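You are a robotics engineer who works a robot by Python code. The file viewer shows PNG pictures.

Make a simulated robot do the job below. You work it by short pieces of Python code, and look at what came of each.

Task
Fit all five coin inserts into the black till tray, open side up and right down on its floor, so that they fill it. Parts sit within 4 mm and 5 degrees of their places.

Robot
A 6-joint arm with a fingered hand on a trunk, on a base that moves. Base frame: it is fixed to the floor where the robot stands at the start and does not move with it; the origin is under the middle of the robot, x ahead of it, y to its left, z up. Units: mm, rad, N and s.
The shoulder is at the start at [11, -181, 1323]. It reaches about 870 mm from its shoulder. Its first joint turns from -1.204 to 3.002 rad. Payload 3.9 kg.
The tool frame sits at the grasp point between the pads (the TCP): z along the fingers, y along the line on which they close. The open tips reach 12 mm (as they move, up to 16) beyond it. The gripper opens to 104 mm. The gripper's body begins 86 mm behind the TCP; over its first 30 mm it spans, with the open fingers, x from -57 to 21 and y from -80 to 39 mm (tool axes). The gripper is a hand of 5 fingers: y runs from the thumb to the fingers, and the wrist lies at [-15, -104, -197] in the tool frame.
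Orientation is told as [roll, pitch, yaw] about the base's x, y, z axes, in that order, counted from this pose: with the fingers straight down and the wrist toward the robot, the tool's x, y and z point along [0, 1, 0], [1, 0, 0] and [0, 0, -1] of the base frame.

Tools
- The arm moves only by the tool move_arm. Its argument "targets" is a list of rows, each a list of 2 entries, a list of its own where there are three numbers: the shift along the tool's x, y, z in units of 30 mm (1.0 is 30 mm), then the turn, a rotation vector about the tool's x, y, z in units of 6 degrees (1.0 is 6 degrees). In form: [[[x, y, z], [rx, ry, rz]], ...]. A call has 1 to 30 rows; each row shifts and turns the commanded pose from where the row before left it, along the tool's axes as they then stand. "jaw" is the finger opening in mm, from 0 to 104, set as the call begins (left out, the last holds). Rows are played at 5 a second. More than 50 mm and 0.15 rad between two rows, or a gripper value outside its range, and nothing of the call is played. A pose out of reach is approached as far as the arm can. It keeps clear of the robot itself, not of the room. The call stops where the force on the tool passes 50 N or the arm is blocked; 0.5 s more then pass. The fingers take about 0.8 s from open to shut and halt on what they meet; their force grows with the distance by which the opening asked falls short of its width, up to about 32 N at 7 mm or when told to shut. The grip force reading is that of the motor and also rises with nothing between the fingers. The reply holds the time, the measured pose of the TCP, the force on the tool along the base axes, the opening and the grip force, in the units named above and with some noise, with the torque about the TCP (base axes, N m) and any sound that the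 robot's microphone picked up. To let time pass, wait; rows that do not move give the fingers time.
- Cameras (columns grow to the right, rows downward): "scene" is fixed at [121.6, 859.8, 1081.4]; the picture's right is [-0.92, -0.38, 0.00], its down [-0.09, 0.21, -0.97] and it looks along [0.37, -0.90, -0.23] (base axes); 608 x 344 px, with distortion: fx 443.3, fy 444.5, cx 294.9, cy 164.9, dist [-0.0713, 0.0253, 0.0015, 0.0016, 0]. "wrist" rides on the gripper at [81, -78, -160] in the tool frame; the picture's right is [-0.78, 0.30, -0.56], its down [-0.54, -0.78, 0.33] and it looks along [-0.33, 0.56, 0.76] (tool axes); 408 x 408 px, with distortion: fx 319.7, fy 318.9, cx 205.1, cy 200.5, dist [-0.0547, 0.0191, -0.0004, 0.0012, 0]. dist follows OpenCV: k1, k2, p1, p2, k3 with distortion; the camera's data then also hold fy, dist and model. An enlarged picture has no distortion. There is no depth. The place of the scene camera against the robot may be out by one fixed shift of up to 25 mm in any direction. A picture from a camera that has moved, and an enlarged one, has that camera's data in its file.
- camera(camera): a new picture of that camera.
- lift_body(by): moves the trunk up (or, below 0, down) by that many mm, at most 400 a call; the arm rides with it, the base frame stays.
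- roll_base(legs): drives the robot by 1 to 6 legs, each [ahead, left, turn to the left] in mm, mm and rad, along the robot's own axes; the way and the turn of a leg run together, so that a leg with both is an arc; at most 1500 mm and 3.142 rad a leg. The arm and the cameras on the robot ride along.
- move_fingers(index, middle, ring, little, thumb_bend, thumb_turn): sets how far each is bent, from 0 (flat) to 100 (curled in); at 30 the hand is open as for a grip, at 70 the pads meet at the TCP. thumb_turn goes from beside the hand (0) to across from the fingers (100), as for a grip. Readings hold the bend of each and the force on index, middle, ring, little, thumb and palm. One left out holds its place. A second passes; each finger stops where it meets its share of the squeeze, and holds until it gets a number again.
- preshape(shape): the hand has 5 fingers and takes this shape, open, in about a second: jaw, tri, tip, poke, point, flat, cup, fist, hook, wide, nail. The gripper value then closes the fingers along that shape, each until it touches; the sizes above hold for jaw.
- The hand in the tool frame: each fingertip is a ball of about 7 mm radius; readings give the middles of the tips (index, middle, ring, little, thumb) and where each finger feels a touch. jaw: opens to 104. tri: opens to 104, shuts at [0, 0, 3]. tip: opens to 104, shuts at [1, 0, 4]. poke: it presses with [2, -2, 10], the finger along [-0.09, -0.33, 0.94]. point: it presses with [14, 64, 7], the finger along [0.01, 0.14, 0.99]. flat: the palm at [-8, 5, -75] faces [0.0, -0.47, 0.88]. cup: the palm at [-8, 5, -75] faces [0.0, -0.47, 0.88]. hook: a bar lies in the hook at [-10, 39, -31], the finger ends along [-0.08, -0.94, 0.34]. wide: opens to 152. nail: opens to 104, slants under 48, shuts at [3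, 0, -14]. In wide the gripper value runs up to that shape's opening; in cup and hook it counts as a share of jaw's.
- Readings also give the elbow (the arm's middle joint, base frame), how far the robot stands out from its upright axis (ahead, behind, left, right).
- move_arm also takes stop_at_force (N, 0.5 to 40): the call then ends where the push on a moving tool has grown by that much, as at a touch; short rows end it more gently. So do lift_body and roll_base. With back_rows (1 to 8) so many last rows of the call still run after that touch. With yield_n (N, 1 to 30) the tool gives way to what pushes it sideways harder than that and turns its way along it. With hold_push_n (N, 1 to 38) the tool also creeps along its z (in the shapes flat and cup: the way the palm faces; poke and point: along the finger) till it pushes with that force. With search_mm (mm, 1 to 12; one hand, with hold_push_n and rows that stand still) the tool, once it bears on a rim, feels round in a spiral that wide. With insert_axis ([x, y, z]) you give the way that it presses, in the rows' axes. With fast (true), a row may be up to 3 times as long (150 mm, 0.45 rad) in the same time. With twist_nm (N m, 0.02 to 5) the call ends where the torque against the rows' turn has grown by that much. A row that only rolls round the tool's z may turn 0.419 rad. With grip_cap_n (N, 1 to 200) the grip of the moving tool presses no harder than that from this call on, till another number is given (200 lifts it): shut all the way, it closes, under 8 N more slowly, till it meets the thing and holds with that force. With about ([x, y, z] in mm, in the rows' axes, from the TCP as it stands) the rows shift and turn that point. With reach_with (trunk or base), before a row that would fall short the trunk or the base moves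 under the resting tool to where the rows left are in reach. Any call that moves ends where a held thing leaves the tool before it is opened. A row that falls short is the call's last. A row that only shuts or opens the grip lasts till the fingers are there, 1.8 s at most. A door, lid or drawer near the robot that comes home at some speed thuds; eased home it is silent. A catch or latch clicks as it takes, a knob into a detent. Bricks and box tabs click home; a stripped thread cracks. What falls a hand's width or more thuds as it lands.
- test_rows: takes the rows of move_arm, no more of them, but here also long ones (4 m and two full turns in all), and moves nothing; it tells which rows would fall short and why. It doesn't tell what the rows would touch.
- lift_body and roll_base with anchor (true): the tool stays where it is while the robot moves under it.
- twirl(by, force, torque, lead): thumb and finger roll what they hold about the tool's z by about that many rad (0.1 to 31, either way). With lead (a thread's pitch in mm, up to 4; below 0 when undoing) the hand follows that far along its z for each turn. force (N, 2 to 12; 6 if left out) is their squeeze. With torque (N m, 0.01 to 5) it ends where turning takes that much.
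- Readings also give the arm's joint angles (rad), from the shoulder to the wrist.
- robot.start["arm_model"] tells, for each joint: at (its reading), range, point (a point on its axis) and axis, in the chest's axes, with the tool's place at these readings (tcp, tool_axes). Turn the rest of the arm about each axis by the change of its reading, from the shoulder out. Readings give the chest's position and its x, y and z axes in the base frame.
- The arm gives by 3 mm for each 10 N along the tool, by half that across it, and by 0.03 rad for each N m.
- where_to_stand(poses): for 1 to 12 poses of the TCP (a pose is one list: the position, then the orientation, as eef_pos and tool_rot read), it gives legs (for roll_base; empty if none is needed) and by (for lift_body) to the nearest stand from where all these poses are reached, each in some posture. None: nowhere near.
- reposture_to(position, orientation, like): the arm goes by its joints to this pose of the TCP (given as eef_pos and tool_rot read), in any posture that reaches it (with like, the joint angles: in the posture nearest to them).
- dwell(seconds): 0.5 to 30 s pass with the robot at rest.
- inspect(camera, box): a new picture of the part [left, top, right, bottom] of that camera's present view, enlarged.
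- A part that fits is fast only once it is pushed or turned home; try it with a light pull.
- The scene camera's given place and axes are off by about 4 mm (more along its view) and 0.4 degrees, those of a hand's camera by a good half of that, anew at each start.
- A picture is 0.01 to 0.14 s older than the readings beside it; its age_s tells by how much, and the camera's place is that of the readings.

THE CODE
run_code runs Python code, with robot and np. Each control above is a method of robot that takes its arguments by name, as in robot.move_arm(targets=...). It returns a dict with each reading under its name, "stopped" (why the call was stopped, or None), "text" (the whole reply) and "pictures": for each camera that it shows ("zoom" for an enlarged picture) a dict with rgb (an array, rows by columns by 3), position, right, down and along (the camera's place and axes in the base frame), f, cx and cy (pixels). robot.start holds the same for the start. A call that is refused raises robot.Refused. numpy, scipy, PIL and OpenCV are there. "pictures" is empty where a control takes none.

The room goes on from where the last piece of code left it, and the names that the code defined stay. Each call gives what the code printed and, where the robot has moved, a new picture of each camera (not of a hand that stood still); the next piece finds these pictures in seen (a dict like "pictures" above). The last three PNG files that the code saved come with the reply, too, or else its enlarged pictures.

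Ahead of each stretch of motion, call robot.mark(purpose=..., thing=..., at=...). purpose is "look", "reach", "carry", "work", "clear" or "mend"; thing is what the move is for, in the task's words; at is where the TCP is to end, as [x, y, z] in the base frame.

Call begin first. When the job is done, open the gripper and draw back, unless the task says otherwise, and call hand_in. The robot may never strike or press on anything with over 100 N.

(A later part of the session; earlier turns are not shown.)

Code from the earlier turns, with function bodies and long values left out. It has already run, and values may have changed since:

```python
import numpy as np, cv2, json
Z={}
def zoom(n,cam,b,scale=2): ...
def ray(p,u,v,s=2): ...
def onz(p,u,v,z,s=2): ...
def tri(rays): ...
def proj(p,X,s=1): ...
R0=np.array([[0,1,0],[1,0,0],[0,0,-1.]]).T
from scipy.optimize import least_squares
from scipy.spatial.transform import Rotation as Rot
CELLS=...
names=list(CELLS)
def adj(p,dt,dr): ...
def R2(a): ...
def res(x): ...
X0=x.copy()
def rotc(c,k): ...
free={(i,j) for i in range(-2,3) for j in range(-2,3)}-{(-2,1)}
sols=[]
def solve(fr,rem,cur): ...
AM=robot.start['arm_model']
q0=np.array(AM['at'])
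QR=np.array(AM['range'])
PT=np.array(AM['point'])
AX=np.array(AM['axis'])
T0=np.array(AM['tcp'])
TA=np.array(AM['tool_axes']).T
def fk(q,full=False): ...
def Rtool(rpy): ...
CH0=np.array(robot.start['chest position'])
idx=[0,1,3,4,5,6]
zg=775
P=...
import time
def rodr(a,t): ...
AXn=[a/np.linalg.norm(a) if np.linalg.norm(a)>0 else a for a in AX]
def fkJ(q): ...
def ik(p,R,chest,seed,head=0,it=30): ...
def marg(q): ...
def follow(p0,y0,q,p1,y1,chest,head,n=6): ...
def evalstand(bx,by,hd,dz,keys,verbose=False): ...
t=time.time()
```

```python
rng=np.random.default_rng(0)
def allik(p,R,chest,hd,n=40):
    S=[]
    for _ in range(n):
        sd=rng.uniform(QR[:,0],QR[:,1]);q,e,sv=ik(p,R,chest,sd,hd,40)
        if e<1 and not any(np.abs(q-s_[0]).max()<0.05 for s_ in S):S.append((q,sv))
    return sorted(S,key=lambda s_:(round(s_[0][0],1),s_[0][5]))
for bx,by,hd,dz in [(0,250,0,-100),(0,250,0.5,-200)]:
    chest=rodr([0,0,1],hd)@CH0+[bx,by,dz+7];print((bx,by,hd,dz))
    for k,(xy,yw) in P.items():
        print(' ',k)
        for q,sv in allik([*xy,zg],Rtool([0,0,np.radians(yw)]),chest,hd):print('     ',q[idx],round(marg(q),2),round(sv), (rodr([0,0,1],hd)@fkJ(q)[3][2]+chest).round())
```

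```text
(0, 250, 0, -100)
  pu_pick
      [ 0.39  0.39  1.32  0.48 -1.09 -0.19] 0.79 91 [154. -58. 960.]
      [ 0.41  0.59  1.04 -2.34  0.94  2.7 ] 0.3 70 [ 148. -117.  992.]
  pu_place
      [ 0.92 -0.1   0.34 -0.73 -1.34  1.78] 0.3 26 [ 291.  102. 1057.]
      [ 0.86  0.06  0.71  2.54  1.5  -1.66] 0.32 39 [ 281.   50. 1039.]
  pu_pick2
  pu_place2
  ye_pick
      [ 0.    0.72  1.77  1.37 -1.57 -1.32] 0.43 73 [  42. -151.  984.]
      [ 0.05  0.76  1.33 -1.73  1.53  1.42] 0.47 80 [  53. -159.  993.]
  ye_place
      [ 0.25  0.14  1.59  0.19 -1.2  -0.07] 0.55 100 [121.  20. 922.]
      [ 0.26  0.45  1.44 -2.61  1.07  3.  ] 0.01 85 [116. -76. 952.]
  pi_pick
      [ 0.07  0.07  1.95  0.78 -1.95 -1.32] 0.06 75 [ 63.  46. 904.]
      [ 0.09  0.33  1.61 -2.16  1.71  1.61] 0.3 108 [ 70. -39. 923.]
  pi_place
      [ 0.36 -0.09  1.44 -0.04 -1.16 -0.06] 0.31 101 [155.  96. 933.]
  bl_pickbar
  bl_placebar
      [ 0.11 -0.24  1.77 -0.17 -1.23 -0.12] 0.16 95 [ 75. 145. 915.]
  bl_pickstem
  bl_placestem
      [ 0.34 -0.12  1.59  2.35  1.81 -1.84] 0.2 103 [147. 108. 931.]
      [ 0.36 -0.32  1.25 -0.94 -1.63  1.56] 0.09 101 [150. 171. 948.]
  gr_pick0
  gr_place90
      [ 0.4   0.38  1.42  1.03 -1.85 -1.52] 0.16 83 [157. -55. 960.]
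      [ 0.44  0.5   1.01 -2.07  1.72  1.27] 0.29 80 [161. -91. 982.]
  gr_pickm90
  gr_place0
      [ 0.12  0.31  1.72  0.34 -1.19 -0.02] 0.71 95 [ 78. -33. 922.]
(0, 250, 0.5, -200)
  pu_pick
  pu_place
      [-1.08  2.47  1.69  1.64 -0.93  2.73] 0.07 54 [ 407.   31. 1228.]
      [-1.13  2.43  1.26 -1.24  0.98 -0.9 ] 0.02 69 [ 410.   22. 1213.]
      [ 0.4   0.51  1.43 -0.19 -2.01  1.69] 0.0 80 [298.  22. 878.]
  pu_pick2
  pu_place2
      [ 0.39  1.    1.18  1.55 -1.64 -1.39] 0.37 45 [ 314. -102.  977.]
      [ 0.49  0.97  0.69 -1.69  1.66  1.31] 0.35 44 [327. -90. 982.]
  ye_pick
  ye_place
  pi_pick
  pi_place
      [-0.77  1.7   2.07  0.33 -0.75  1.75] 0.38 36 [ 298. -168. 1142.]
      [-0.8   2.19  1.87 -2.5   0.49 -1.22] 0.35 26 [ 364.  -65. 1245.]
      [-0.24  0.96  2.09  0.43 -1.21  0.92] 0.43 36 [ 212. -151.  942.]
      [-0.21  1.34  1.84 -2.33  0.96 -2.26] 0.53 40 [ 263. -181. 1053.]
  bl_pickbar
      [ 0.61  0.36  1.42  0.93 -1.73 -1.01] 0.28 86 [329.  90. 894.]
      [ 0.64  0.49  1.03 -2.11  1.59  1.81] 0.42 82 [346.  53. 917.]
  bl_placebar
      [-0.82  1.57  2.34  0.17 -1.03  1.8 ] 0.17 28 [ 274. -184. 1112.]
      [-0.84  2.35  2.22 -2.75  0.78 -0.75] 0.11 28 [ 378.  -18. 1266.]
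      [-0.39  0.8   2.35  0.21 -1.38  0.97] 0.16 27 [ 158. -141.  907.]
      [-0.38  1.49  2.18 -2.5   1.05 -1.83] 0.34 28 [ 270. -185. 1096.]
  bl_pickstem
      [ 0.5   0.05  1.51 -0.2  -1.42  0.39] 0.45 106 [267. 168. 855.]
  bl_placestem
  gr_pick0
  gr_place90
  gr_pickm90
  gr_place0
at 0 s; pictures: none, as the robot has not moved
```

```python
def oracle(keys,bx,by,hd,dz,z=zg):
    ps=[]
    for k in keys:
        xy,yw=P[k];p=rodr([0,0,1],-hd)@(np.array([*xy,z])-[bx,by,dz])
        ps.append([[float(v) for v in p],[0,0,float(np.radians(yw)-hd)]])
    r=robot.where_to_stand(poses=ps)
    return r
r=oracle(['ye_pick'],0,0,0,0);print({k:v for k,v in r.items() if k!='pictures'})
def ikA(k,bx,by,hd,dz,z=zg):
    xy,yw=P[k];chest=rodr([0,0,1],hd)@CH0+[bx,by,dz+7]
    a=np.radians(yw)-hd
    sd=np.array([0.3,0.4,0,1.5,0.6*a,-1.4,-0.9*a])
    q,e,sv=ik([*xy,z],Rtool([0,0,np.radians(yw)]),chest,sd,hd,40)
    return q,e,sv,fkJ(q)[3][2]+CH0+[0,0,7]
t=time.time()
for k in ['pu_pick','pu_place','ye_pick','ye_place','pi_pick','pi_place','bl_pickbar','bl_placebar','bl_pickstem','bl_placestem','gr_pick0','gr_place90','gr_pickm90','gr_place0']:
    print(k)
    for by in (100,200,300,400,500):
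        q,e,sv,el=ikA(k,0,by,0,-100)
        r=oracle([k],0,by,0,-100)
        print('   ',by,q[idx],'e%.0f m%.2f'%(e,marg(q)),el.round(),r.get('legs'),r.get('by'))
    if time.time()-t>50:break
print(time.time()-t)
```

```text
Traceback (most recent call last):
  File "code11", line 9, in <module>
    r=oracle(['ye_pick'],0,0,0,0);print({k:v for k,v in r.items() if k!='pictures'})
  File "code11", line 7, in oracle
    r=robot.where_to_stand(poses=ps)
Refused: a pose must be a list of 6 entries
at 0 s; pictures: none, as the robot has not moved
```

```python
def oracle(keys,bx,by,hd,dz,z=zg):
    ps=[]
    for k in keys:
        xy,yw=P[k];p=rodr([0,0,1],-hd)@(np.array([*xy,z])-[bx,by,dz])
        ps.append([float(v) for v in p]+[0,0,float(np.radians(yw)-hd)])
    return robot.where_to_stand(poses=ps)
r=oracle(['ye_pick'],0,0,0,0);print({k:v for k,v in r.items() if k!='pictures'})
def ikA(k,bx,by,hd,dz,z=zg):
    xy,yw=P[k];chest=rodr([0,0,1],hd)@CH0+[bx,by,dz+7]
    a=np.radians(yw)-hd
    sd=np.array([0.3,0.4,0,1.5,0.6*a,-1.4,-0.9*a])
    q,e,sv=ik([*xy,z],Rtool([0,0,np.radians(yw)]),chest,sd,hd,40)
    return q,e,sv,fkJ(q)[3][2]+CH0+[0,0,7]
t=time.time()
for k in ['pu_pick','pu_place','ye_pick','ye_place','pi_pick','pi_place','bl_pickbar','bl_placebar','bl_pickstem','bl_placestem','gr_pick0','gr_place90','gr_pickm90','gr_place0']:
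    print(k)
    for by in (100,200,300,400,500):
        q,e,sv,el=ikA(k,0,by,0,-100)
        r=oracle([k],0,by,0,-100) if time.time()-t<60 else {}
        print('   ',by,q[idx],'e%.0f m%.2f'%(e,marg(q)),el.round(),r.get('legs'),r.get('by'))
print(time.time()-t)
```

```text
{'stopped': None, 'text': 'legs: []\nby: 0.0', 'legs': [], 'by': 0.0}
pu_pick
    100 [ 0.34  0.04  1.48  0.09 -1.17 -0.08] e0 m0.44 [ 149. -195. 1030.] [] 0.0
    200 [ 0.36  0.28  1.4   0.35 -1.13 -0.13] e0 m0.69 [ 151. -275. 1045.] [] -100.0
    300 [ 0.44  0.48  1.19  0.6  -1.05 -0.28] e0 m0.88 [ 162. -335. 1079.] [] -200.0
    400 [ 0.71  0.59  0.69  0.81 -0.95 -0.65] e0 m0.66 [ 211. -367. 1143.] [] -300.0
    500 [ 1.06  0.64  0.11  0.9  -0.91 -1.09] e74 m0.07 [ 256. -380. 1229.] [[0.0, -375.0, 0.0]] 0.0
pu_place
    100 [ 1.03 -0.33  0.08 -0.81 -1.36  2.06] e26 m0.05 [ 295.  -76. 1195.] [[75.0, 75.0, 0.0]] -100.0
    200 [ 0.96 -0.18  0.24 -0.76 -1.36  1.88] e0 m0.21 [ 295. -123. 1170.] [[75.0, 75.0, 0.0]] -100.0
    300 [ 0.93 -0.02  0.33 -0.69 -1.29  1.73] e0 m0.29 [ 293. -174. 1157.] [[75.0, 75.0, 0.0]] -100.0
    400 [ 1.06  0.13  0.04 -0.66 -1.06  1.7 ] e6 m0.00 [ 312. -226. 1198.] [[0.0, 0.0, 0.262]] -200.0
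    500 [ 1.07  0.27  0.03 -0.55 -0.95  1.53] e39 m0.00 [ 305. -269. 1204.] [[75.0, 75.0, 0.0]] -300.0
ye_pick
    100 [ 0.03  0.21  1.98  0.9  -1.81 -1.19] e0 m0.20 [  49. -253. 1009.] [] 0.0
    200 [ 0.    0.59  1.87  1.24 -1.63 -1.23] e0 m0.38 [  41. -366. 1057.] [] 0.0
    300 [ 0.03  0.82  1.64  1.46 -1.56 -1.43] e0 m0.45 [  47. -424. 1107.] [] 0.0
    400 [ 0.19  0.88  1.26  1.5  -1.67 -1.71] e0 m0.34 [  80. -438. 1132.] [[-75.0, -75.0, 0.0]] -200.0
    500 [ 0.65  0.82  0.56  1.15 -1.83 -2.18] e22 m0.18 [ 172. -424. 1172.] [[-75.0, -150.0, 0.0]] -200.0
ye_place
    100 [ 0.25 -0.27  1.56 -0.23 -1.17 -0.07] e0 m0.13 [ 120.  -93. 1030.] [[0.0, 75.0, 0.0]] 0.0
    200 [ 0.25  0.    1.6   0.05 -1.21 -0.07] e0 m0.40 [ 122. -184. 1018.] [] 0.0
    300 [ 0.26  0.28  1.55  0.33 -1.16 -0.08] e0 m0.68 [ 120. -274. 1032.] [] 0.0
    400 [ 0.3   0.5   1.38  0.6  -1.07 -0.18] e0 m0.91 [ 125. -342. 1064.] [] -100.0
    500 [ 0.46  0.64  1.03  0.84 -1.   -0.46] e0 m1.00 [ 156. -380. 1108.] [] -200.0
pi_pick
    100 [ 0.09 -0.4   1.82  0.17 -1.93 -1.53] e53 m0.00 [  67.  -53. 1030.] [[0.0, 75.0, 0.0]] 0.0
    200 [ 0.08 -0.14  1.93  0.56 -1.99 -1.39] e0 m0.02 [  67. -137. 1007.] [] 0.0
    300 [ 0.06  0.27  1.93  0.98 -1.87 -1.29] e0 m0.14 [  59. -270. 1015.] [] 0.0
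    400 [ 0.05  0.61  1.8   1.28 -1.72 -1.38] e0 m0.29 [  53. -371. 1062.] [] 0.0
    500 [ 0.1   0.8   1.55  1.45 -1.69 -1.59] e0 m0.32 [  63. -419. 1105.] [] -100.0
pi_place
    100 [ 0.38 -0.4   1.28 -0.43 -1.04  0.06] e17 m0.00 [ 151.  -53. 1059.] [[0.0, 150.0, 0.0]] 0.0
    200 [ 0.36 -0.21  1.41 -0.17 -1.14 -0.04] e0 m0.19 [ 153. -114. 1039.] [[0.0, 75.0, 0.0]] 0.0
    300 [ 0.36  0.04  1.45  0.09 -1.16 -0.08] e0 m0.44 [ 156. -195. 1033.] [] 0.0
    400 [ 0.39  0.28  1.37  0.35 -1.12 -0.14] e0 m0.68 [ 158. -273. 1048.] [] -100.0
    500 [ 0.47  0.47  1.15  0.6  -1.04 -0.29] e0 m0.87 [ 171. -332. 1082.] [] -200.0
bl_pickbar
    100 [ 0.98 -0.4   0.43  0.33 -1.22 -1.28] e80 m0.00 [ 280.  -53. 1186.] [[0.0, 0.0, 0.524]] -300.0
    200 [ 1.1  -0.29  0.23  0.51 -1.22 -1.5 ] e41 m0.11 [ 307.  -88. 1214.] [[0.0, 0.0, 0.524]] -200.0
    300 [ 1.17 -0.14  0.12  0.6  -1.28 -1.66] e26 m0.09 [ 323. -135. 1230.] [[0.0, 0.0, 0.524]] -200.0
    400 [ 1.21  0.01  0.03  0.65 -1.33 -1.83] e23 m0.00 [ 331. -183. 1243.] [[0.0, 0.0, 0.262]] -300.0
    500 [ 0.9   0.15  0.68  0.71 -1.64 -1.74] e33 m0.37 [ 285. -233. 1151.] [[75.0, 75.0, 0.0]] -400.0
bl_placebar
    100 [ 0.1  -0.4   1.61 -0.61 -1.07 -0.11] e151 m0.00 [  72.  -53. 1031.] [[-75.0, 75.0, 0.0], [0.0, 0.0, 0.262]] 0.0
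    200 [ 0.11 -0.39  1.72 -0.32 -1.18 -0.13] e0 m0.01 [  73.  -56. 1030.] [[-75.0, 75.0, 0.0]] 0.0
    300 [ 0.11 -0.07  1.79 -0.02 -1.25 -0.08] e0 m0.33 [  75. -159. 1006.] [] 0.0
    400 [ 0.09  0.27  1.77  0.29 -1.21 -0.02] e0 m0.67 [  69. -270. 1016.] [] 0.0
    500 [ 0.09  0.55  1.64  0.58 -1.07 -0.04] e0 m0.88 [  65. -356. 1054.] [] 0.0
bl_pickstem
    100 [ 1.16 -0.4   0.03 -1.04 -0.51  1.19] e212 m0.00 [ 302.  -52. 1238.] [[0.0, 0.0, 0.262]] -300.0
    200 [ 0.9  -0.4   0.31 -0.65 -0.69  0.6 ] e49 m0.00 [ 268.  -53. 1165.] [[0.0, 75.0, 0.0], [0.0, 0.0, 0.262]] -100.0
    300 [ 0.71 -0.34  0.76 -0.39 -0.87  0.23] e0 m0.06 [ 237.  -73. 1114.] [[0.0, 0.0, 0.262]] -100.0
    400 [ 0.66 -0.17  0.93 -0.16 -0.95  0.04] e0 m0.23 [ 234. -126. 1092.] [] -200.0
    500 [ 0.66  0.02  0.96  0.07 -0.98 -0.09] e0 m0.42 [ 238. -187. 1089.] [] -200.0
bl_placestem
    100 [ 0.42 -0.4   1.   -1.15 -1.66  1.8 ] e120 m0.00 [ 163.  -53. 1066.] [[0.0, 150.0, 0.0]] 0.0
    200 [ 0.38 -0.4   1.17 -1.02 -1.63  1.63] e8 m0.00 [ 150.  -53. 1059.] [[0.0, 75.0, 0.0]] 0.0
    300 [ 0.36 -0.21  1.29 -0.84 -1.63  1.51] e0 m0.19 [ 152. -114. 1038.] [] 0.0
    400 [ 0.36  0.02  1.32 -0.62 -1.61  1.45] e0 m0.39 [ 154. -189. 1032.] [] 0.0
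    500 [ 0.38  0.24  1.25 -0.41 -1.54  1.41] e0 m0.47 [ 158. -261. 1044.] [] -100.0
gr_pick0
    100 [-0.4  -0.4   1.59 -2.1  -0.56  0.  ] e560 m0.00 [ -81.  -53. 1039.] [[-150.0, 150.0, 0.0], [0.0, 0.0, 0.524]] 0.0
    200 [-0.35 -0.4   1.75 -1.84 -0.55 -0.24] e514 m0.00 [ -65.  -53. 1034.] [[-150.0, 0.0, 0.0], [0.0, 0.0, 0.524]] 0.0
    300 [-0.27 -0.4   1.9  -1.41 -0.63 -0.62] e460 m0.00 [ -41.  -53. 1029.] [[-150.0, 0.0, 0.0], [0.0, 0.0, 0.262]] 0.0
    400 [-0.22 -0.4   2.05 -0.63 -1.05 -0.43] e206 m0.00 [ -27.  -53. 1027.] [[0.0, 150.0, 0.0]] -100.0
    500 [-0.23 -0.4   2.1  -0.27 -1.2  -0.22] e1 m0.00 [ -30.  -53. 1027.] [[0.0, 75.0, 0.0]] -100.0
gr_place90
    100 [ 0.36  0.01  1.56  0.69 -1.89 -1.4 ] e0 m0.12 [ 155. -184. 1032.] [] 0.0
    200 [ 0.37  0.27  1.5   0.94 -1.87 -1.45] e0 m0.14 [ 155. -270. 1046.] [] -100.0
    300 [ 0.44  0.47  1.29  1.09 -1.84 -1.61] e0 m0.17 [ 163. -332. 1078.] [] -200.0
    400 [ 0.65  0.58  0.84  1.05 -1.84 -1.92] e0 m0.17 [ 203. -362. 1130.] [] -300.0
    500 [ 1.11  0.61  0.03  0.69 -1.7  -2.44] e51 m0.00 [ 267. -372. 1239.] [[-75.0, -225.0, 0.0]] -300.0
gr_pickm90
    100 [-0.09 -0.4   1.13 -2.07 -1.71  2.01] e465 m0.00 [  13.  -53. 1025.] [[-75.0, 450.0, 0.0]] 0.0
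    200 [-0.17 -0.4   1.36 -2.04 -1.53  1.86] e395 m0.00 [ -11.  -53. 1026.] [[-150.0, 300.0, 0.0]] 0.0
    300 [-0.18 -0.4   1.55 -1.85 -1.44  1.69] e316 m0.00 [ -13.  -53. 1026.] [[-150.0, 225.0, 0.0]] 0.0
    400 [-0.15 -0.4   1.69 -1.51 -1.46  1.54] e202 m0.00 [  -4.  -53. 1025.] [[-75.0, 150.0, 0.0]] 0.0
    500 [-0.12 -0.4   1.79 -1.15 -1.57  1.44] e53 m0.00 [   5.  -53. 1025.] [[0.0, 75.0, 0.0]] 0.0
gr_place0
    100 [ 0.14 -0.18  1.74 -0.11 -1.23 -0.1 ] e0 m0.23 [  85. -125. 1012.] [[0.0, 75.0, 0.0]] 0.0
    200 [ 0.13  0.15  1.75  0.19 -1.23 -0.04] e0 m0.55 [  82. -232. 1011.] [] 0.0
    300 [ 0.12  0.45  1.66  0.48 -1.12 -0.03] e0 m0.85 [  77. -327. 1040.] [] 0.0
    400 [ 0.17  0.67  1.44  0.77 -1.   -0.18] e0 m1.00 [  85. -387. 1081.] [] -100.0
    500 [ 0.38  0.76  1.04  1.01 -0.97 -0.53] e0 m1.00 [ 127. -411. 1121.] [] -200.0
27.104600191116333
at 0 s; pictures: scene, wrist
```

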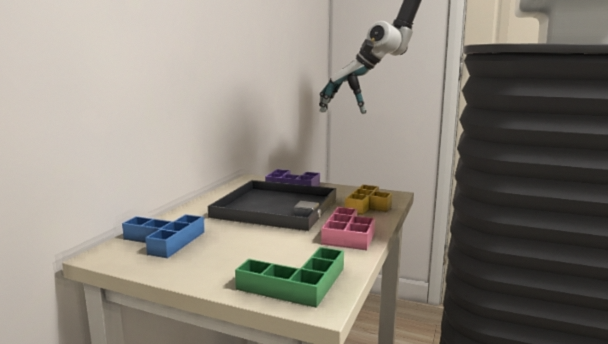

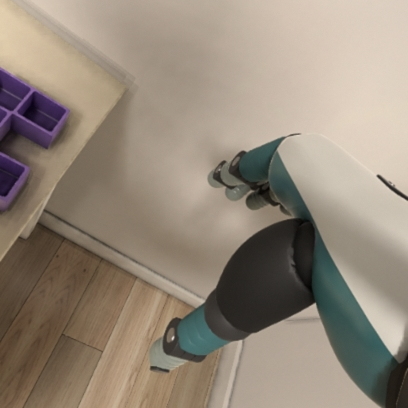

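```python
zoom('legs','scene',[290,200,530,344])
zoom('legs2','scene',[50,250,350,344])
zoom('wlegs','wrist',[0,170,238,408])
```

```text
legs (346, 608, 3) 1036.9 28.3 -82.1
legs2 (346, 608, 3) 874.2 498.3 -20.4
wlegs (408, 408, 3) 527.9 352.2 51.4
at 0 s; pictures: z_legs.png, z_legs2.png, z_wlegs.png
```

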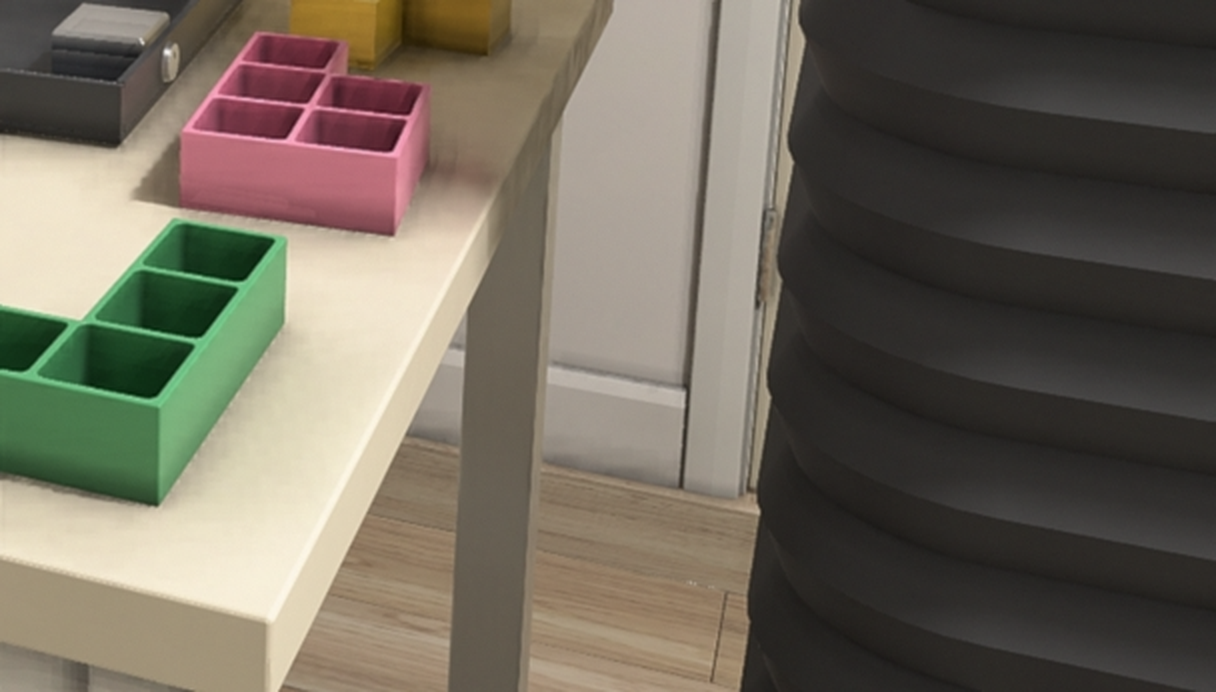

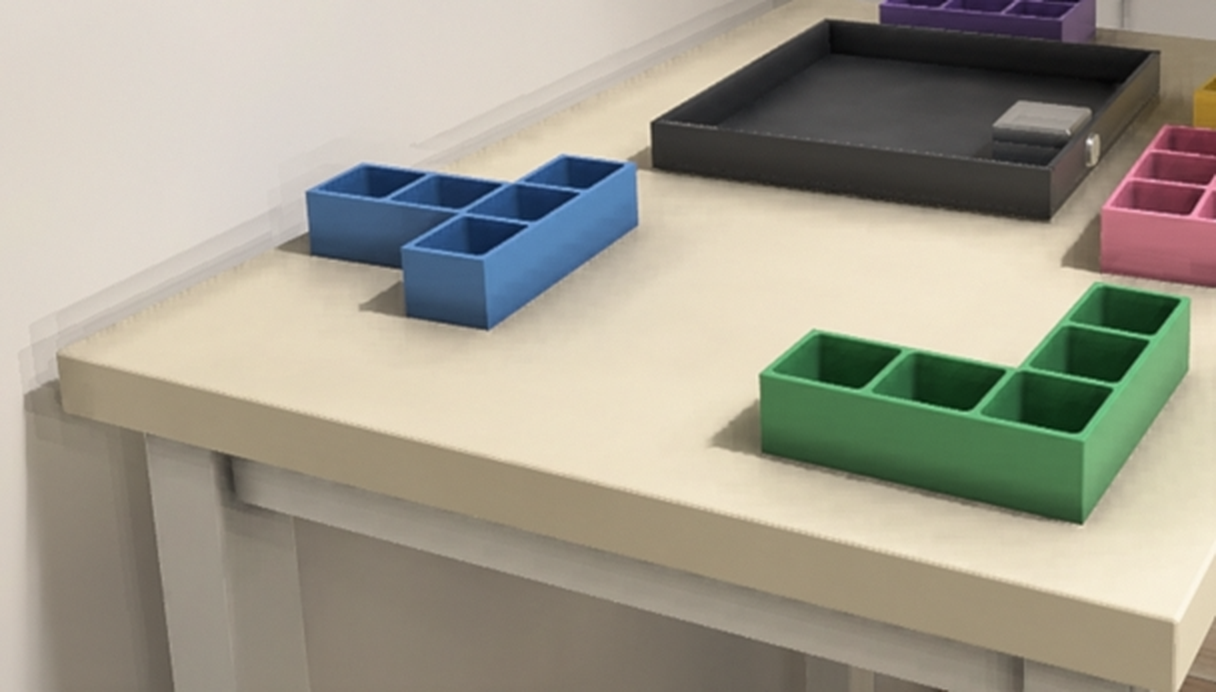

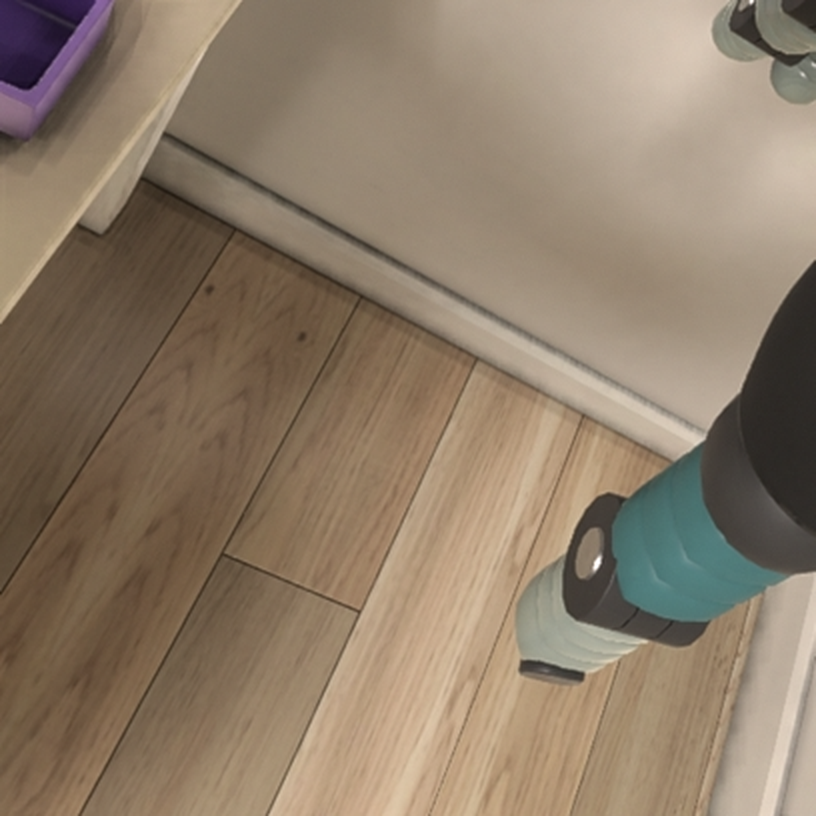

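```python
sc=lambda n:adj(Z[n],X0[7:10],X0[10:13])
def ony(p,u,v,y):
    o,d=ray(p,u,v);return o+d*(y-o[1])/d[1]
print('back right leg foot',onz(Z['wlegs'],102,235,0),onz(Z['wlegs'],80,224,0),'skirting',onz(Z['wlegs'],235,231,0),onz(Z['wlegs'],583,415,0))
for y in(-190,-170,-150):print('front right leg',y,ony(sc('legs'),455,600,y),ony(sc('legs'),523,600,y),ony(sc('legs'),533,600,y))
for y in(400,385,370):print('left legs',y,ony(sc('legs2'),147,440,y),ony(sc('legs2'),221,460,y),ony(sc('legs2'),1025,670,y))
print('trunk',[ony(sc('legs'),u,v,50) for u,v in[(790,140),(752,600)]])
def score(keys,st):
    m=9
    for k in keys:
        for z in (775,860):
            q,e,sv,el=ikA(k,*st,z=z)
            if e>1:return -1
            m=min(m,marg(q),q[1]+0.15,q[3]-0.4)
    return m
pairs=dict(purple=['pu_pick','pu_place'],yellow=['ye_pick','ye_place'],pink=['pi_pick','pi_place'],bluebar=['bl_pickbar','bl_placebar'],bluestem=['bl_pickstem','bl_placestem'],green0=['gr_pick0','gr_place90'],greenm=['gr_pickm90','gr_place0'])
t=time.time();SC={}
for bx in(-20,):
  for hd in(0,0.25,0.5):
    for dz in(-100,-175,-250):
      for by in(200,300,400,500,600):
        SC[(bx,by,hd,dz)]={k:score([k],(bx,by,hd,dz)) for k in sum(pairs.values(),[])}
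print(time.time()-t)
print(sum(pairs.values(),[]))
for st,d in SC.items():print(st,' '.join('%5.2f'%v if v>-0.5 else '   - ' for v in d.values()))
```

```text
back right leg foot [ 678.93 -205.02    0.  ] [ 678.76 -184.18    0.  ] skirting [ 740.26 -302.36    0.  ] [ 742.06 -724.48    0.  ]
front right leg -190 [ 315.69 -190.    374.22] [ 277.61 -190.    384.  ] [ 272.09 -190.    385.41]
front right leg -170 [ 312.04 -170.    387.33] [ 274.68 -170.    396.91] [ 269.27 -170.    398.3 ]
front right leg -150 [ 308.4  -150.    400.43] [ 271.75 -150.    409.83] [ 266.44 -150.    411.19]
left legs 400 [697.34 400.   711.06] [657.07 400.   710.73] [307.54 400.   710.61]
left legs 385 [715.62 385.   699.65] [674.08 385.   699.31] [313.43 385.   699.19]
left legs 370 [733.91 370.   688.25] [691.08 370.   687.9 ] [319.33 370.   687.77]
trunk [array([150.1 ,  50.  , 766.84]), array([148.93,  50.  , 562.99])]
8.466625928878784
['pu_pick', 'pu_place', 'ye_pick', 'ye_place', 'pi_pick', 'pi_place', 'bl_pickbar', 'bl_placebar', 'bl_pickstem', 'bl_placestem', 'gr_pick0', 'gr_place90', 'gr_pickm90', 'gr_place0']
(-20, 200, 0, -100)  0.42    -   0.30  0.15    -  -0.07    -     -     -     -     -     -     -   0.29
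(-20, 300, 0, -100)  0.60    -   0.38  0.41  0.01  0.19    -   0.07 -0.21 -0.07    -   0.03    -   0.57
(-20, 400, 0, -100)    -     -   0.27  0.62  0.21  0.41    -   0.40 -0.03  0.17    -   0.01    -   0.77
(-20, 500, 0, -100)    -     -     -   0.49  0.25  0.59    -   0.66  0.16  0.29    -     -     -   0.50
(-20, 600, 0, -100)    -     -     -     -   0.11    -     -   0.84  0.19  0.44  0.22    -  -0.03    - 
(-20, 200, 0, -175)  0.45 -0.05  0.31  0.15    -  -0.09    -     -     -     -     -     -     -   0.31
(-20, 300, 0, -175)  0.59  0.07  0.39  0.43    -   0.19    -   0.06 -0.23 -0.08    -     -     -   0.50
(-20, 400, 0, -175)  0.45 -0.25  0.24  0.57  0.21  0.44    -   0.35 -0.04  0.06    -     -     -   0.69
(-20, 500, 0, -175)    -     -     -   0.68  0.25  0.60    -   0.59  0.17  0.12    -     -     -   0.75
(-20, 600, 0, -175)    -     -     -     -   0.06  0.38    -   0.76  0.35  0.27  0.09    -     -     - 
(-20, 200, 0, -250)  0.30 -0.05  0.27  0.16    -  -0.10    -     -     -     -     -     -     -   0.10
(-20, 300, 0, -250)  0.43  0.12  0.36  0.24    -   0.20 -0.10  0.05 -0.24    -     -     -     -   0.32
(-20, 400, 0, -250)  0.53  0.15  0.16  0.40  0.17  0.31    -   0.15 -0.05    -     -     -     -   0.54
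(-20, 500, 0, -250)    -     -     -   0.51  0.18  0.43    -   0.43  0.17    -     -     -     -   0.59
(-20, 600, 0, -250)    -     -     -   0.13    -   0.54    -   0.62  0.37  0.13    -     -     -     - 
(-20, 200, 0.25, -100)  0.78  0.20    -   0.49  0.18  0.23    -   0.03 -0.14 -0.04    -   0.40    -   0.45
(-20, 300, 0.25, -100)  0.93  0.29    -   0.64  0.30  0.51 -0.08  0.41  0.03  0.01    -   0.46    -     - 
(-20, 400, 0.25, -100)  0.51  0.12    -   0.81    -   0.77    -   0.44  0.24  0.03    -   0.34    -     - 
(-20, 500, 0.25, -100)    -     -     -   0.78    -   0.90    -     -   0.45  0.15  0.02    -  -0.15    - 
(-20, 600, 0.25, -100)    -     -     -     -     -   0.45    -     -   0.64  0.37  0.09    -     -     - 
(-20, 200, 0.25, -175)  0.66  0.10    -   0.39  0.13  0.24  0.08  0.01 -0.16    -     -   0.40    -   0.32
(-20, 300, 0.25, -175)  0.84  0.15    -   0.52    -   0.44  0.15  0.28  0.03    -     -   0.48    -     - 
(-20, 400, 0.25, -175)  0.77  0.26    -     -     -   0.69  0.09    -   0.25    -     -   0.35    -     - 
(-20, 500, 0.25, -175)    -   0.07    -     -     -   0.88  0.08    -   0.49    -     -     -     -     - 
(-20, 600, 0.25, -175)    -     -     -   0.35    -   0.73    -     -   0.64  0.25    -     -     -  -0.01
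(-20, 200, 0.25, -250)  0.59    -     -   0.19  0.07  0.15  0.08  0.01 -0.17    -     -   0.34    -     - 
(-20, 300, 0.25, -250)    -   0.03    -     -     -   0.24  0.02  0.08  0.02    -     -   0.50    -     - 
(-20, 400, 0.25, -250)    -   0.14    -     -     -   0.58    -     -   0.26    -     -   0.33    -     - 
(-20, 500, 0.25, -250)    -   0.33    -     -     -     -     -     -   0.37    -     -     -     -     - 
(-20, 600, 0.25, -250)    -     -     -   0.59    -   0.81    -     -   0.47  0.19    -     -     -     - 
(-20, 200, 0.5, -100)    -   0.07    -     -     -   0.55  0.35  0.30  0.12    -     -     -     -     - 
(-20, 300, 0.5, -100)    -   0.13    -     -     -   0.55  0.32    -   0.32    -     -     -     -     - 
(-20, 400, 0.5, -100)    -   0.28    -     -     -     -   0.34    -   0.55  0.07 -0.25    -     -     - 
(-20, 500, 0.5, -100)    -   0.19    -     -     -     -   0.34    -   0.80    -     -     -     -     - 
(-20, 600, 0.5, -100)    -     -     -     -     -     -     -     -   0.90    -     -     -     -     - 
(-20, 200, 0.5, -175)    -     -     -     -     -   0.42  0.20  0.17  0.12    -     -     -     -     - 
(-20, 300, 0.5, -175)    -     -     -     -     -     -   0.19    -   0.34    -     -     -     -     - 
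(-20, 400, 0.5, -175)    -   0.12    -     -     -     -   0.24    -   0.48    -     -     -     -     - 
(-20, 500, 0.5, -175)    -   0.35    -     -     -     -   0.26    -   0.72    -     -     -     -     - 
(-20, 600, 0.5, -175)    -     -     -     -     -     -   0.16    -     -     -     -     -     -     - 
(-20, 200, 0.5, -250)    -     -     -     -     -   0.24  0.07    -   0.12    -     -     -     -     - 
(-20, 300, 0.5, -250)    -     -     -     -     -     -   0.06    -   0.26    -     -     -     -     - 
(-20, 400, 0.5, -250)    -     -     -     -     -     -   0.12    -   0.29    -     -     -     -     - 
(-20, 500, 0.5, -250)    -   0.22    -     -     -     -   0.15    -   0.58    -     -     -     -     - 
(-20, 600, 0.5, -250)    -     -     -     -     -     -   0.05    -     -     -     -     -     -     -
at 0 s; pictures: none, as the robot has not moved
```

```python
def ikU(p,R,chest,seed,head=0,it=40):
    Rc=rodr([0,0,1],head);p=Rc.T@(np.array(p)-chest);R=Rc.T@R;q=seed.copy()
    for _ in range(it):
        a,b,J,ps=fkJ(q);e=np.r_[p-a,200*cv2.Rodrigues(R@b.T)[0].ravel()]
        if np.linalg.norm(e)<0.3:break
        d=J.T@np.linalg.solve(J@J.T+60*np.eye(6),e);d*=min(1,0.25/np.abs(d).max())
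        q[idx]=q[idx]+d
    return q,np.linalg.norm(e),np.linalg.svd(J)[1][-1]
def ikA(k,bx,by,hd,dz,z=zg):
    xy,yw=P[k] if isinstance(k,str) else k
    chest=rodr([0,0,1],hd)@CH0+[bx,by,dz+7]
    a=np.radians(yw)-hd
    sd=np.array([0.3,0.3,0,1.5,0.5*a,-1.2-0.3*abs(a),-0.9*a])
    q,e,sv=ikU([*xy,z],Rtool([0,0,np.radians(yw)]),chest,sd,hd)
    return q,e,sv,fkJ(q)[3][2]+CH0+[0,0,7]
for st in[(-40,300,0.25,-100),(-40,300,0.4,-100)]:
  print(st)
  for k in P:
    for z in(775,860):
        q,e,sv,el=ikA(k,*st,z=z);print('  ',k,z,q[idx],'e%.0f m%.2f sv%.0f'%(e,marg(q),sv),el.round())
```

```text
(-40, 300, 0.25, -100)
   pu_pick 775 [ 0.21  0.78  1.23  0.81 -0.89 -0.07] e0 m1.12 sv64 [  88. -415. 1108.]
   pu_pick 860 [ 0.15  0.95  1.45  0.88 -1.01  0.1 ] e0 m1.00 sv60 [  68. -452. 1147.]
   pu_place 775 [ 0.86  0.21  0.43 -0.52 -1.35  1.72] e0 m0.40 sv31 [ 275. -252. 1143.]
   pu_place 860 [ 0.81  0.24  0.81 -0.48 -1.63  1.55] e0 m0.38 sv64 [ 264. -260. 1131.]
   pu_pick2 775 [ 1.06  0.44  0.15  0.01 -1.78 -3.55] e81 m-0.55 sv15 [ 286. -323. 1211.]
   pu_pick2 860 [ 1.06  0.47  0.37 -0.   -2.03 -3.56] e59 m-0.56 sv5 [ 282. -333. 1215.]
   pu_place2 775 [ 0.92  0.5   0.5   0.88 -1.68 -1.91] e70 m0.33 sv8 [ 260. -341. 1180.]
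   pu_place2 860 [ 1.21  0.52  0.22  0.75 -1.7  -1.96] e44 m0.18 sv9 [ 290. -346. 1259.]
   ye_pick 775 [-0.4   1.28  1.61  1.97 -1.05 -1.53] e0 m0.75 sv37 [   1. -498. 1232.]
   ye_pick 860 [-0.51  1.61  1.66  2.32 -0.97 -1.58] e23 m0.54 sv2 [  44. -512. 1330.]
   ye_place 775 [ 0.06  0.61  1.59  0.48 -1.02  0.22] e0 m0.93 sv89 [  58. -373. 1064.]
   ye_place 860 [ 0.06  0.78  1.79  0.59 -1.18  0.36] e0 m0.72 sv69 [  55. -415. 1099.]
   pi_pick 775 [-0.14  0.7   1.97  1.29 -1.45 -1.12] e0 m0.55 sv69 [   6. -396. 1078.]
   pi_pick 860 [-0.14  0.99  2.15  1.51 -1.34 -0.92] e0 m0.36 sv44 [  15. -460. 1150.]
   pi_place 775 [ 0.26  0.35  1.49  0.24 -1.12  0.17] e0 m0.75 sv99 [ 118. -295. 1038.]
   pi_place 860 [ 0.3   0.42  1.69  0.29 -1.35  0.22] e0 m0.65 sv93 [ 130. -316. 1052.]
   bl_pickbar 775 [ 0.98  0.1   0.5   0.7  -1.42 -1.55] e16 m0.47 sv6 [ 300. -215. 1173.]
   bl_pickbar 860 [ 1.03  0.11  0.66  0.7  -1.61 -1.42] e0 m0.40 sv31 [ 307. -218. 1187.]
   bl_placebar 775 [ 0.    0.27  1.83  0.12 -1.2   0.26] e0 m0.67 sv92 [  42. -271. 1013.]
   bl_placebar 860 [ 0.07  0.35  2.03  0.19 -1.46  0.31] e0 m0.48 sv73 [  63. -295. 1024.]
   bl_pickstem 775 [ 0.7  -0.09  0.85 -0.24 -0.92  0.3 ] e0 m0.31 sv75 [ 245. -153. 1098.]
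   bl_pickstem 860 [ 0.72 -0.1   1.1  -0.22 -1.19  0.24] e0 m0.30 sv96 [ 250. -150. 1103.]
   bl_placestem 775 [ 0.33  0.06  1.36 -0.59 -1.77  1.63] e0 m0.24 sv109 [ 146. -203. 1029.]
   bl_placestem 860 [ 0.4   0.08  1.54 -0.62 -1.97  1.48] e0 m0.04 sv111 [ 166. -208. 1039.]
   gr_pick0 775 [-0.16 -0.77  1.78 -0.83 -0.92  0.13] e0 m-0.37 sv71 [   2.   48. 1091.]
   gr_pick0 860 [-0.12 -0.99  1.96 -0.93 -1.03 -0.08] e0 m-0.58 sv61 [  19.   94. 1146.]
   gr_place90 775 [ 0.23  0.8   1.32  1.42 -1.61 -1.54] e0 m0.39 sv60 [  92. -419. 1114.]
   gr_place90 860 [ 0.2   0.98  1.53  1.62 -1.62 -1.35] e0 m0.38 sv55 [  76. -457. 1158.]
   gr_pickm90 775 [ 0.06 -0.69  1.42 -1.3  -1.73  1.89] e0 m-0.29 sv85 [  56.   28. 1077.]
   gr_pickm90 860 [ 0.09 -0.81  1.59 -1.46 -1.8   1.69] e0 m-0.41 sv73 [  62.   58. 1107.]
   gr_place0 775 [-0.16  0.82  1.68  0.61 -0.87  0.34] e0 m0.83 sv75 [   5. -424. 1105.]
   gr_place0 860 [-0.3   1.17  1.88  0.73 -0.84  0.64] e0 m0.63 sv32 [   1. -487. 1201.]
(-40, 300, 0.4, -100)
   pu_pick 775 [-0.19  1.05  1.35  0.98 -0.64  0.2 ] e0 m0.96 sv46 [   9. -470. 1166.]
   pu_pick 860 [-0.8   1.69  1.54  1.19 -0.2   0.74] e31 m0.35 sv5 [  59. -510. 1338.]
   pu_place 775 [ 0.64  0.38  0.76 -0.34 -1.5   1.69] e0 m0.51 sv56 [ 218. -304. 1103.]
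   pu_place 860 [ 0.63  0.43  1.03 -0.31 -1.75  1.58] e0 m0.26 sv74 [ 213. -319. 1107.]
   pu_pick2 775 [ 0.96  0.6   0.19  0.11 -1.79 -3.56] e65 m-0.56 sv14 [ 253. -367. 1201.]
   pu_pick2 860 [ 0.95  0.66  0.44  0.14 -2.04 -3.52] e38 m-0.52 sv2 [ 241. -384. 1205.]
   pu_place2 775 [ 1.02  0.65  0.19  0.91 -1.6  -2.05] e56 m0.16 sv6 [ 250. -382. 1219.]
   pu_place2 860 [ 1.14  0.7   0.23  0.86 -1.72 -1.95] e26 m0.19 sv8 [ 254. -394. 1255.]
   ye_pick 775 [-1.07  1.79  1.41  3.12 -0.76 -2.29] e15 m-0.26 sv8 [  88. -504. 1341.]
   ye_pick 860 [-0.85  1.83  1.48  2.88 -0.83 -1.98] e84 m-0.02 sv5 [  94. -501. 1366.]
   ye_place 775 [-0.26  0.91  1.68  0.55 -0.81  0.58] e0 m0.83 sv66 [ -13. -443. 1128.]
   ye_place 860 [-0.65  1.51  1.87  0.62 -0.56  1.18] e23 m0.50 sv13 [  23. -512. 1299.]
   pi_pick 775 [-0.47  1.12  2.04  1.54 -0.94 -1.06] e0 m0.47 sv42 [ -28. -480. 1191.]
   pi_pick 860 [-0.69  1.89  2.08  2.38 -0.46 -1.36] e20 m0.43 sv1 [  99. -496. 1393.]
   pi_place 775 [ 0.04  0.58  1.62  0.34 -1.05  0.41] e0 m0.90 sv93 [  53. -364. 1057.]
   pi_place 860 [ 0.05  0.74  1.82  0.45 -1.24  0.52] e0 m0.69 sv69 [  53. -405. 1089.]
   bl_pickbar 775 [ 0.9   0.26  0.6   0.81 -1.46 -1.51] e0 m0.55 sv24 [ 279. -267. 1156.]
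   bl_pickbar 860 [ 0.82  0.3   1.    0.85 -1.69 -1.27] e0 m0.32 sv57 [ 263. -279. 1139.]
   bl_placebar 775 [-0.2   0.52  1.93  0.19 -1.12  0.57] e0 m0.58 sv80 [ -18. -347. 1045.]
   bl_placebar 860 [-0.2   0.74  2.14  0.33 -1.3   0.73] e0 m0.37 sv47 [ -10. -406. 1087.]
   bl_pickstem 775 [ 0.57  0.06  1.06 -0.15 -1.02  0.35] e0 m0.46 sv92 [ 214. -203. 1070.]
   bl_pickstem 860 [ 0.61  0.07  1.28 -0.13 -1.28  0.31] e0 m0.47 sv106 [ 224. -206. 1078.]
   bl_placestem 775 [ 0.2   0.24  1.51 -0.4  -1.87  1.74] e0 m0.14 sv101 [ 103. -261. 1022.]
   bl_placestem 860 [ 0.26  0.29  1.69 -0.4  -2.09  1.62] e0 m-0.09 sv88 [ 123. -276. 1033.]
   gr_pick0 775 [-0.17 -0.64  1.87 -0.79 -1.02  0.26] e0 m-0.24 sv76 [  -4.   15. 1064.]
   gr_pick0 860 [-0.09 -0.82  2.05 -0.87 -1.16  0.05] e0 m-0.42 sv66 [  20.   60. 1103.]
   gr_place90 775 [-0.12  1.1   1.41  1.79 -1.31 -1.54] e0 m0.70 sv48 [  22. -477. 1180.]
   gr_place90 860 [-0.42  1.56  1.55  2.29 -1.05 -1.6 ] e0 m0.57 sv14 [  37. -512. 1318.]
   gr_pickm90 775 [ 0.06 -0.58  1.52 -1.18 -1.84  1.91] e0 m-0.18 sv93 [  57.   -2. 1056.]
   gr_pickm90 860 [ 0.12 -0.68  1.69 -1.34 -1.94  1.7 ] e0 m-0.27 sv81 [  71.   25. 1078.]
   gr_place0 775 [-0.66  1.21  1.72  0.45 -0.48  1.01] e0 m0.49 sv26 [ -37. -492. 1222.]
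   gr_place0 860 [-0.62  1.43  1.91  0.84 -0.62  0.88] e93 m0.53 sv19 [   8. -509. 1278.]
at 0 s; pictures: none, as the robot has not moved
```

```python
def pscore(k,st,zs=(775,850)):
    m=9
    for z in zs:
        q,e,sv,el=ikA(k,*st,z=z)
        if e>1:return -1-e/100
        m=min(m,marg(q),q[1]+0.2,1.35-q[1],sv/130)
    return m
def legclear(bx,by):
    return min(np.hypot(max(274-bx,0),max(a-by,by-b,0)) for a,b in[(355,395),(-190,-150)])-284
from scipy.optimize import minimize
def opt(keys,st0,fix={}):
    def un(v):
        st=list(np.array(v)*[100,100,0.3,100])
        for i,a in fix.items():st[i]=a
        return st
    f=lambda v:-min(min(pscore(k,un(v)) for k in keys),legclear(*un(v)[:2])/80)
    v0=np.array(st0)/[100,100,0.3,100]
    r=minimize(f,v0,method='Nelder-Mead',options=dict(maxfev=130,initial_simplex=np.vstack([v0,v0+0.3*np.eye(4)])))
    st=un(r.x);print(keys,np.array(st),'leg',round(legclear(*st[:2])),{k:round(pscore(k,st),2) for k in keys});return st
t=time.time()
opt(['pu_pick','pu_place','ye_pick','ye_place','pi_pick','pi_place','gr_place90'],(-30,250,0.2,-120))
opt(['pu_pick','pu_place','ye_pick','ye_place','pi_pick','pi_place','gr_place90','bl_pickbar','bl_placebar'],(-30,250,0.3,-130))
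opt(['bl_pickbar','bl_placebar','gr_place90','pi_pick','pi_place'],(-30,250,0.4,-130))
opt(['gr_pick0'],(-100,550,0.2,-120),{3:-130})
print(time.time()-t)
```

```text
['pu_pick', 'pu_place', 'ye_pick', 'ye_place', 'pi_pick', 'pi_place', 'gr_place90'] [ -7.91 258.85   0.12 -68.66] leg 14 {'pu_pick': np.float64(0.61), 'pu_place': np.float64(0.17), 'ye_pick': np.float64(0.17), 'ye_place': np.float64(0.5), 'pi_pick': np.float64(0.17), 'pi_place': np.float64(0.26), 'gr_place90': np.float64(0.23)}
['pu_pick', 'pu_place', 'ye_pick', 'ye_place', 'pi_pick', 'pi_place', 'gr_place90', 'bl_pickbar', 'bl_placebar'] [ -29.68  258.91    0.29 -120.02] leg 35 {'pu_pick': np.float64(0.29), 'pu_place': np.float64(0.26), 'ye_pick': np.float64(-1.01), 'ye_place': np.float64(0.48), 'pi_pick': np.float64(0.25), 'pi_place': np.float64(0.51), 'gr_place90': np.float64(0.26), 'bl_pickbar': np.float64(0.06), 'bl_placebar': np.float64(0.38)}
['bl_pickbar', 'bl_placebar', 'gr_place90', 'pi_pick', 'pi_place'] [ -13.51  260.31    0.28 -103.8 ] leg 19 {'bl_pickbar': np.float64(0.23), 'bl_placebar': np.float64(0.36), 'gr_place90': np.float64(0.23), 'pi_pick': np.float64(0.23), 'pi_place': np.float64(0.5)}
['gr_pick0'] [-296.47  643.84    0.29 -130.  ] leg 338 {'gr_pick0': np.float64(0.69)}
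16.45398736000061
at 0 s; pictures: none, as the robot has not moved
```

```python
def show(st,keys):
    print(st,'leg',round(legclear(*st[:2])))
    for k in keys:
        for z in(775,850):
            q,e,sv,el=ikA(k,*st,z=z);print('  ',k,z,q[idx],'e%.0f m%.2f sv%.0f'%(e,marg(q),sv),el.round(),end=' ')
            r=oracle([k],*st,z=z);print(r['legs'],r['by'])
show((-10,230,0.2,-110),['pu_pick','pu_place','ye_pick','ye_place','pi_pick','pi_place','gr_place90','bl_placebar'])
show((-25,280,0.45,-110),['bl_pickbar','bl_placebar'])
show((-120,560,0.2,-110),['gr_pick0'])
show((-120,480,0.45,-110),['gr_pick0'])
```

```text
(-10, 230, 0.2, -110) leg 26
   pu_pick 775 [ 0.13  0.65  1.52  0.58 -1.01  0.12] e0 m0.99 sv86 [  73. -384. 1075.] [] -100.0
   pu_pick 850 [ 0.12  0.79  1.69  0.66 -1.15  0.24] e0 m0.82 sv72 [  69. -417. 1105.] [] 0.0
   pu_place 775 [ 0.74  0.05  0.73 -0.6  -1.54  1.71] e0 m0.45 sv61 [ 255. -198. 1107.] [[0.0, 0.0, 0.262]] -100.0
   pu_place 850 [ 0.75  0.06  0.95 -0.61 -1.73  1.57] e0 m0.27 sv79 [ 257. -200. 1110.] [[75.0, 75.0, 0.0]] 0.0
   ye_pick 775 [-0.42  1.21  1.91  1.74 -0.99 -1.25] e0 m0.60 sv38 [  -9. -492. 1215.] [] 0.0
   ye_pick 850 [-0.58  1.72  1.96  2.23 -0.71 -1.36] e17 m0.55 sv2 [  62. -509. 1356.] [[-75.0, 0.0, 0.0]] 0.0
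   ye_place 775 [ 0.08  0.37  1.75  0.26 -1.18  0.21] e0 m0.76 sv93 [  66. -303. 1027.] [] 0.0
   ye_place 850 [ 0.13  0.46  1.92  0.33 -1.39  0.27] e0 m0.59 sv78 [  79. -328. 1041.] [] 0.0
   pi_pick 775 [-0.08  0.33  2.09  0.98 -1.73 -1.08] e0 m0.28 sv69 [  17. -290. 1017.] [] 0.0
   pi_pick 850 [-0.02  0.47  2.27  1.15 -1.79 -0.85] e0 m0.22 sv55 [  36. -331. 1036.] [] 0.0
   pi_place 775 [ 0.26  0.1   1.6   0.02 -1.22  0.14] e0 m0.50 sv101 [ 123. -215. 1021.] [] 0.0
   pi_place 850 [ 0.32  0.11  1.76  0.03 -1.44  0.14] e0 m0.52 sv96 [ 143. -220. 1029.] [] 0.0
   gr_place90 775 [ 0.16  0.68  1.62  1.32 -1.63 -1.33] e0 m0.38 sv76 [  81. -390. 1082.] [] 0.0
   gr_place90 850 [ 0.17  0.83  1.78  1.49 -1.65 -1.15] e0 m0.36 sv65 [  79. -426. 1117.] [] 0.0
   bl_placebar 775 [ 0.03 -0.07  1.89 -0.14 -1.28  0.11] e0 m0.33 sv92 [  52. -160. 1002.] [[0.0, 75.0, 0.0]] 0.0
   bl_placebar 850 [ 0.12 -0.08  2.05 -0.15 -1.53  0.07] e0 m0.32 sv80 [  82. -156. 1008.] [] 0.0
(-25, 280, 0.45, -110) leg 24
   bl_pickbar 775 [ 0.71  0.3   0.95  0.86 -1.54 -1.33] e0 m0.47 sv55 [ 240. -279. 1112.] [] -300.0
   bl_pickbar 850 [ 0.71  0.33  1.19  0.9  -1.7  -1.16] e0 m0.30 sv72 [ 238. -290. 1115.] [[0.0, 0.0, 0.262]] -100.0
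   bl_placebar 775 [-0.29  0.55  2.03  0.14 -1.15  0.68] e0 m0.49 sv71 [ -41. -355. 1053.] [] 0.0
   bl_placebar 850 [-0.31  0.79  2.22  0.28 -1.29  0.86] e0 m0.29 sv38 [ -32. -418. 1102.] [] 0.0
(-120, 560, 0.2, -110) leg 143
   gr_pick0 775 [-0.05  0.2   1.94  0.04 -1.26  0.28] e0 m0.57 sv88 [  25. -248. 1006.] [] 0.0
   gr_pick0 850 [ 0.03  0.25  2.11  0.09 -1.51  0.3 ] e0 m0.40 sv69 [  50. -266. 1012.] [] 0.0
(-120, 480, 0.45, -110) leg 119
   gr_pick0 775 [-0.2   0.24  2.05 -0.1  -1.29  0.57] e0 m0.46 sv80 [ -24. -261. 1011.] [] 0.0
   gr_pick0 850 [-0.13  0.31  2.24 -0.02 -1.54  0.58] e0 m0.28 sv57 [  -0. -285. 1016.] [] 0.0
at 0 s; pictures: scene, wrist
```

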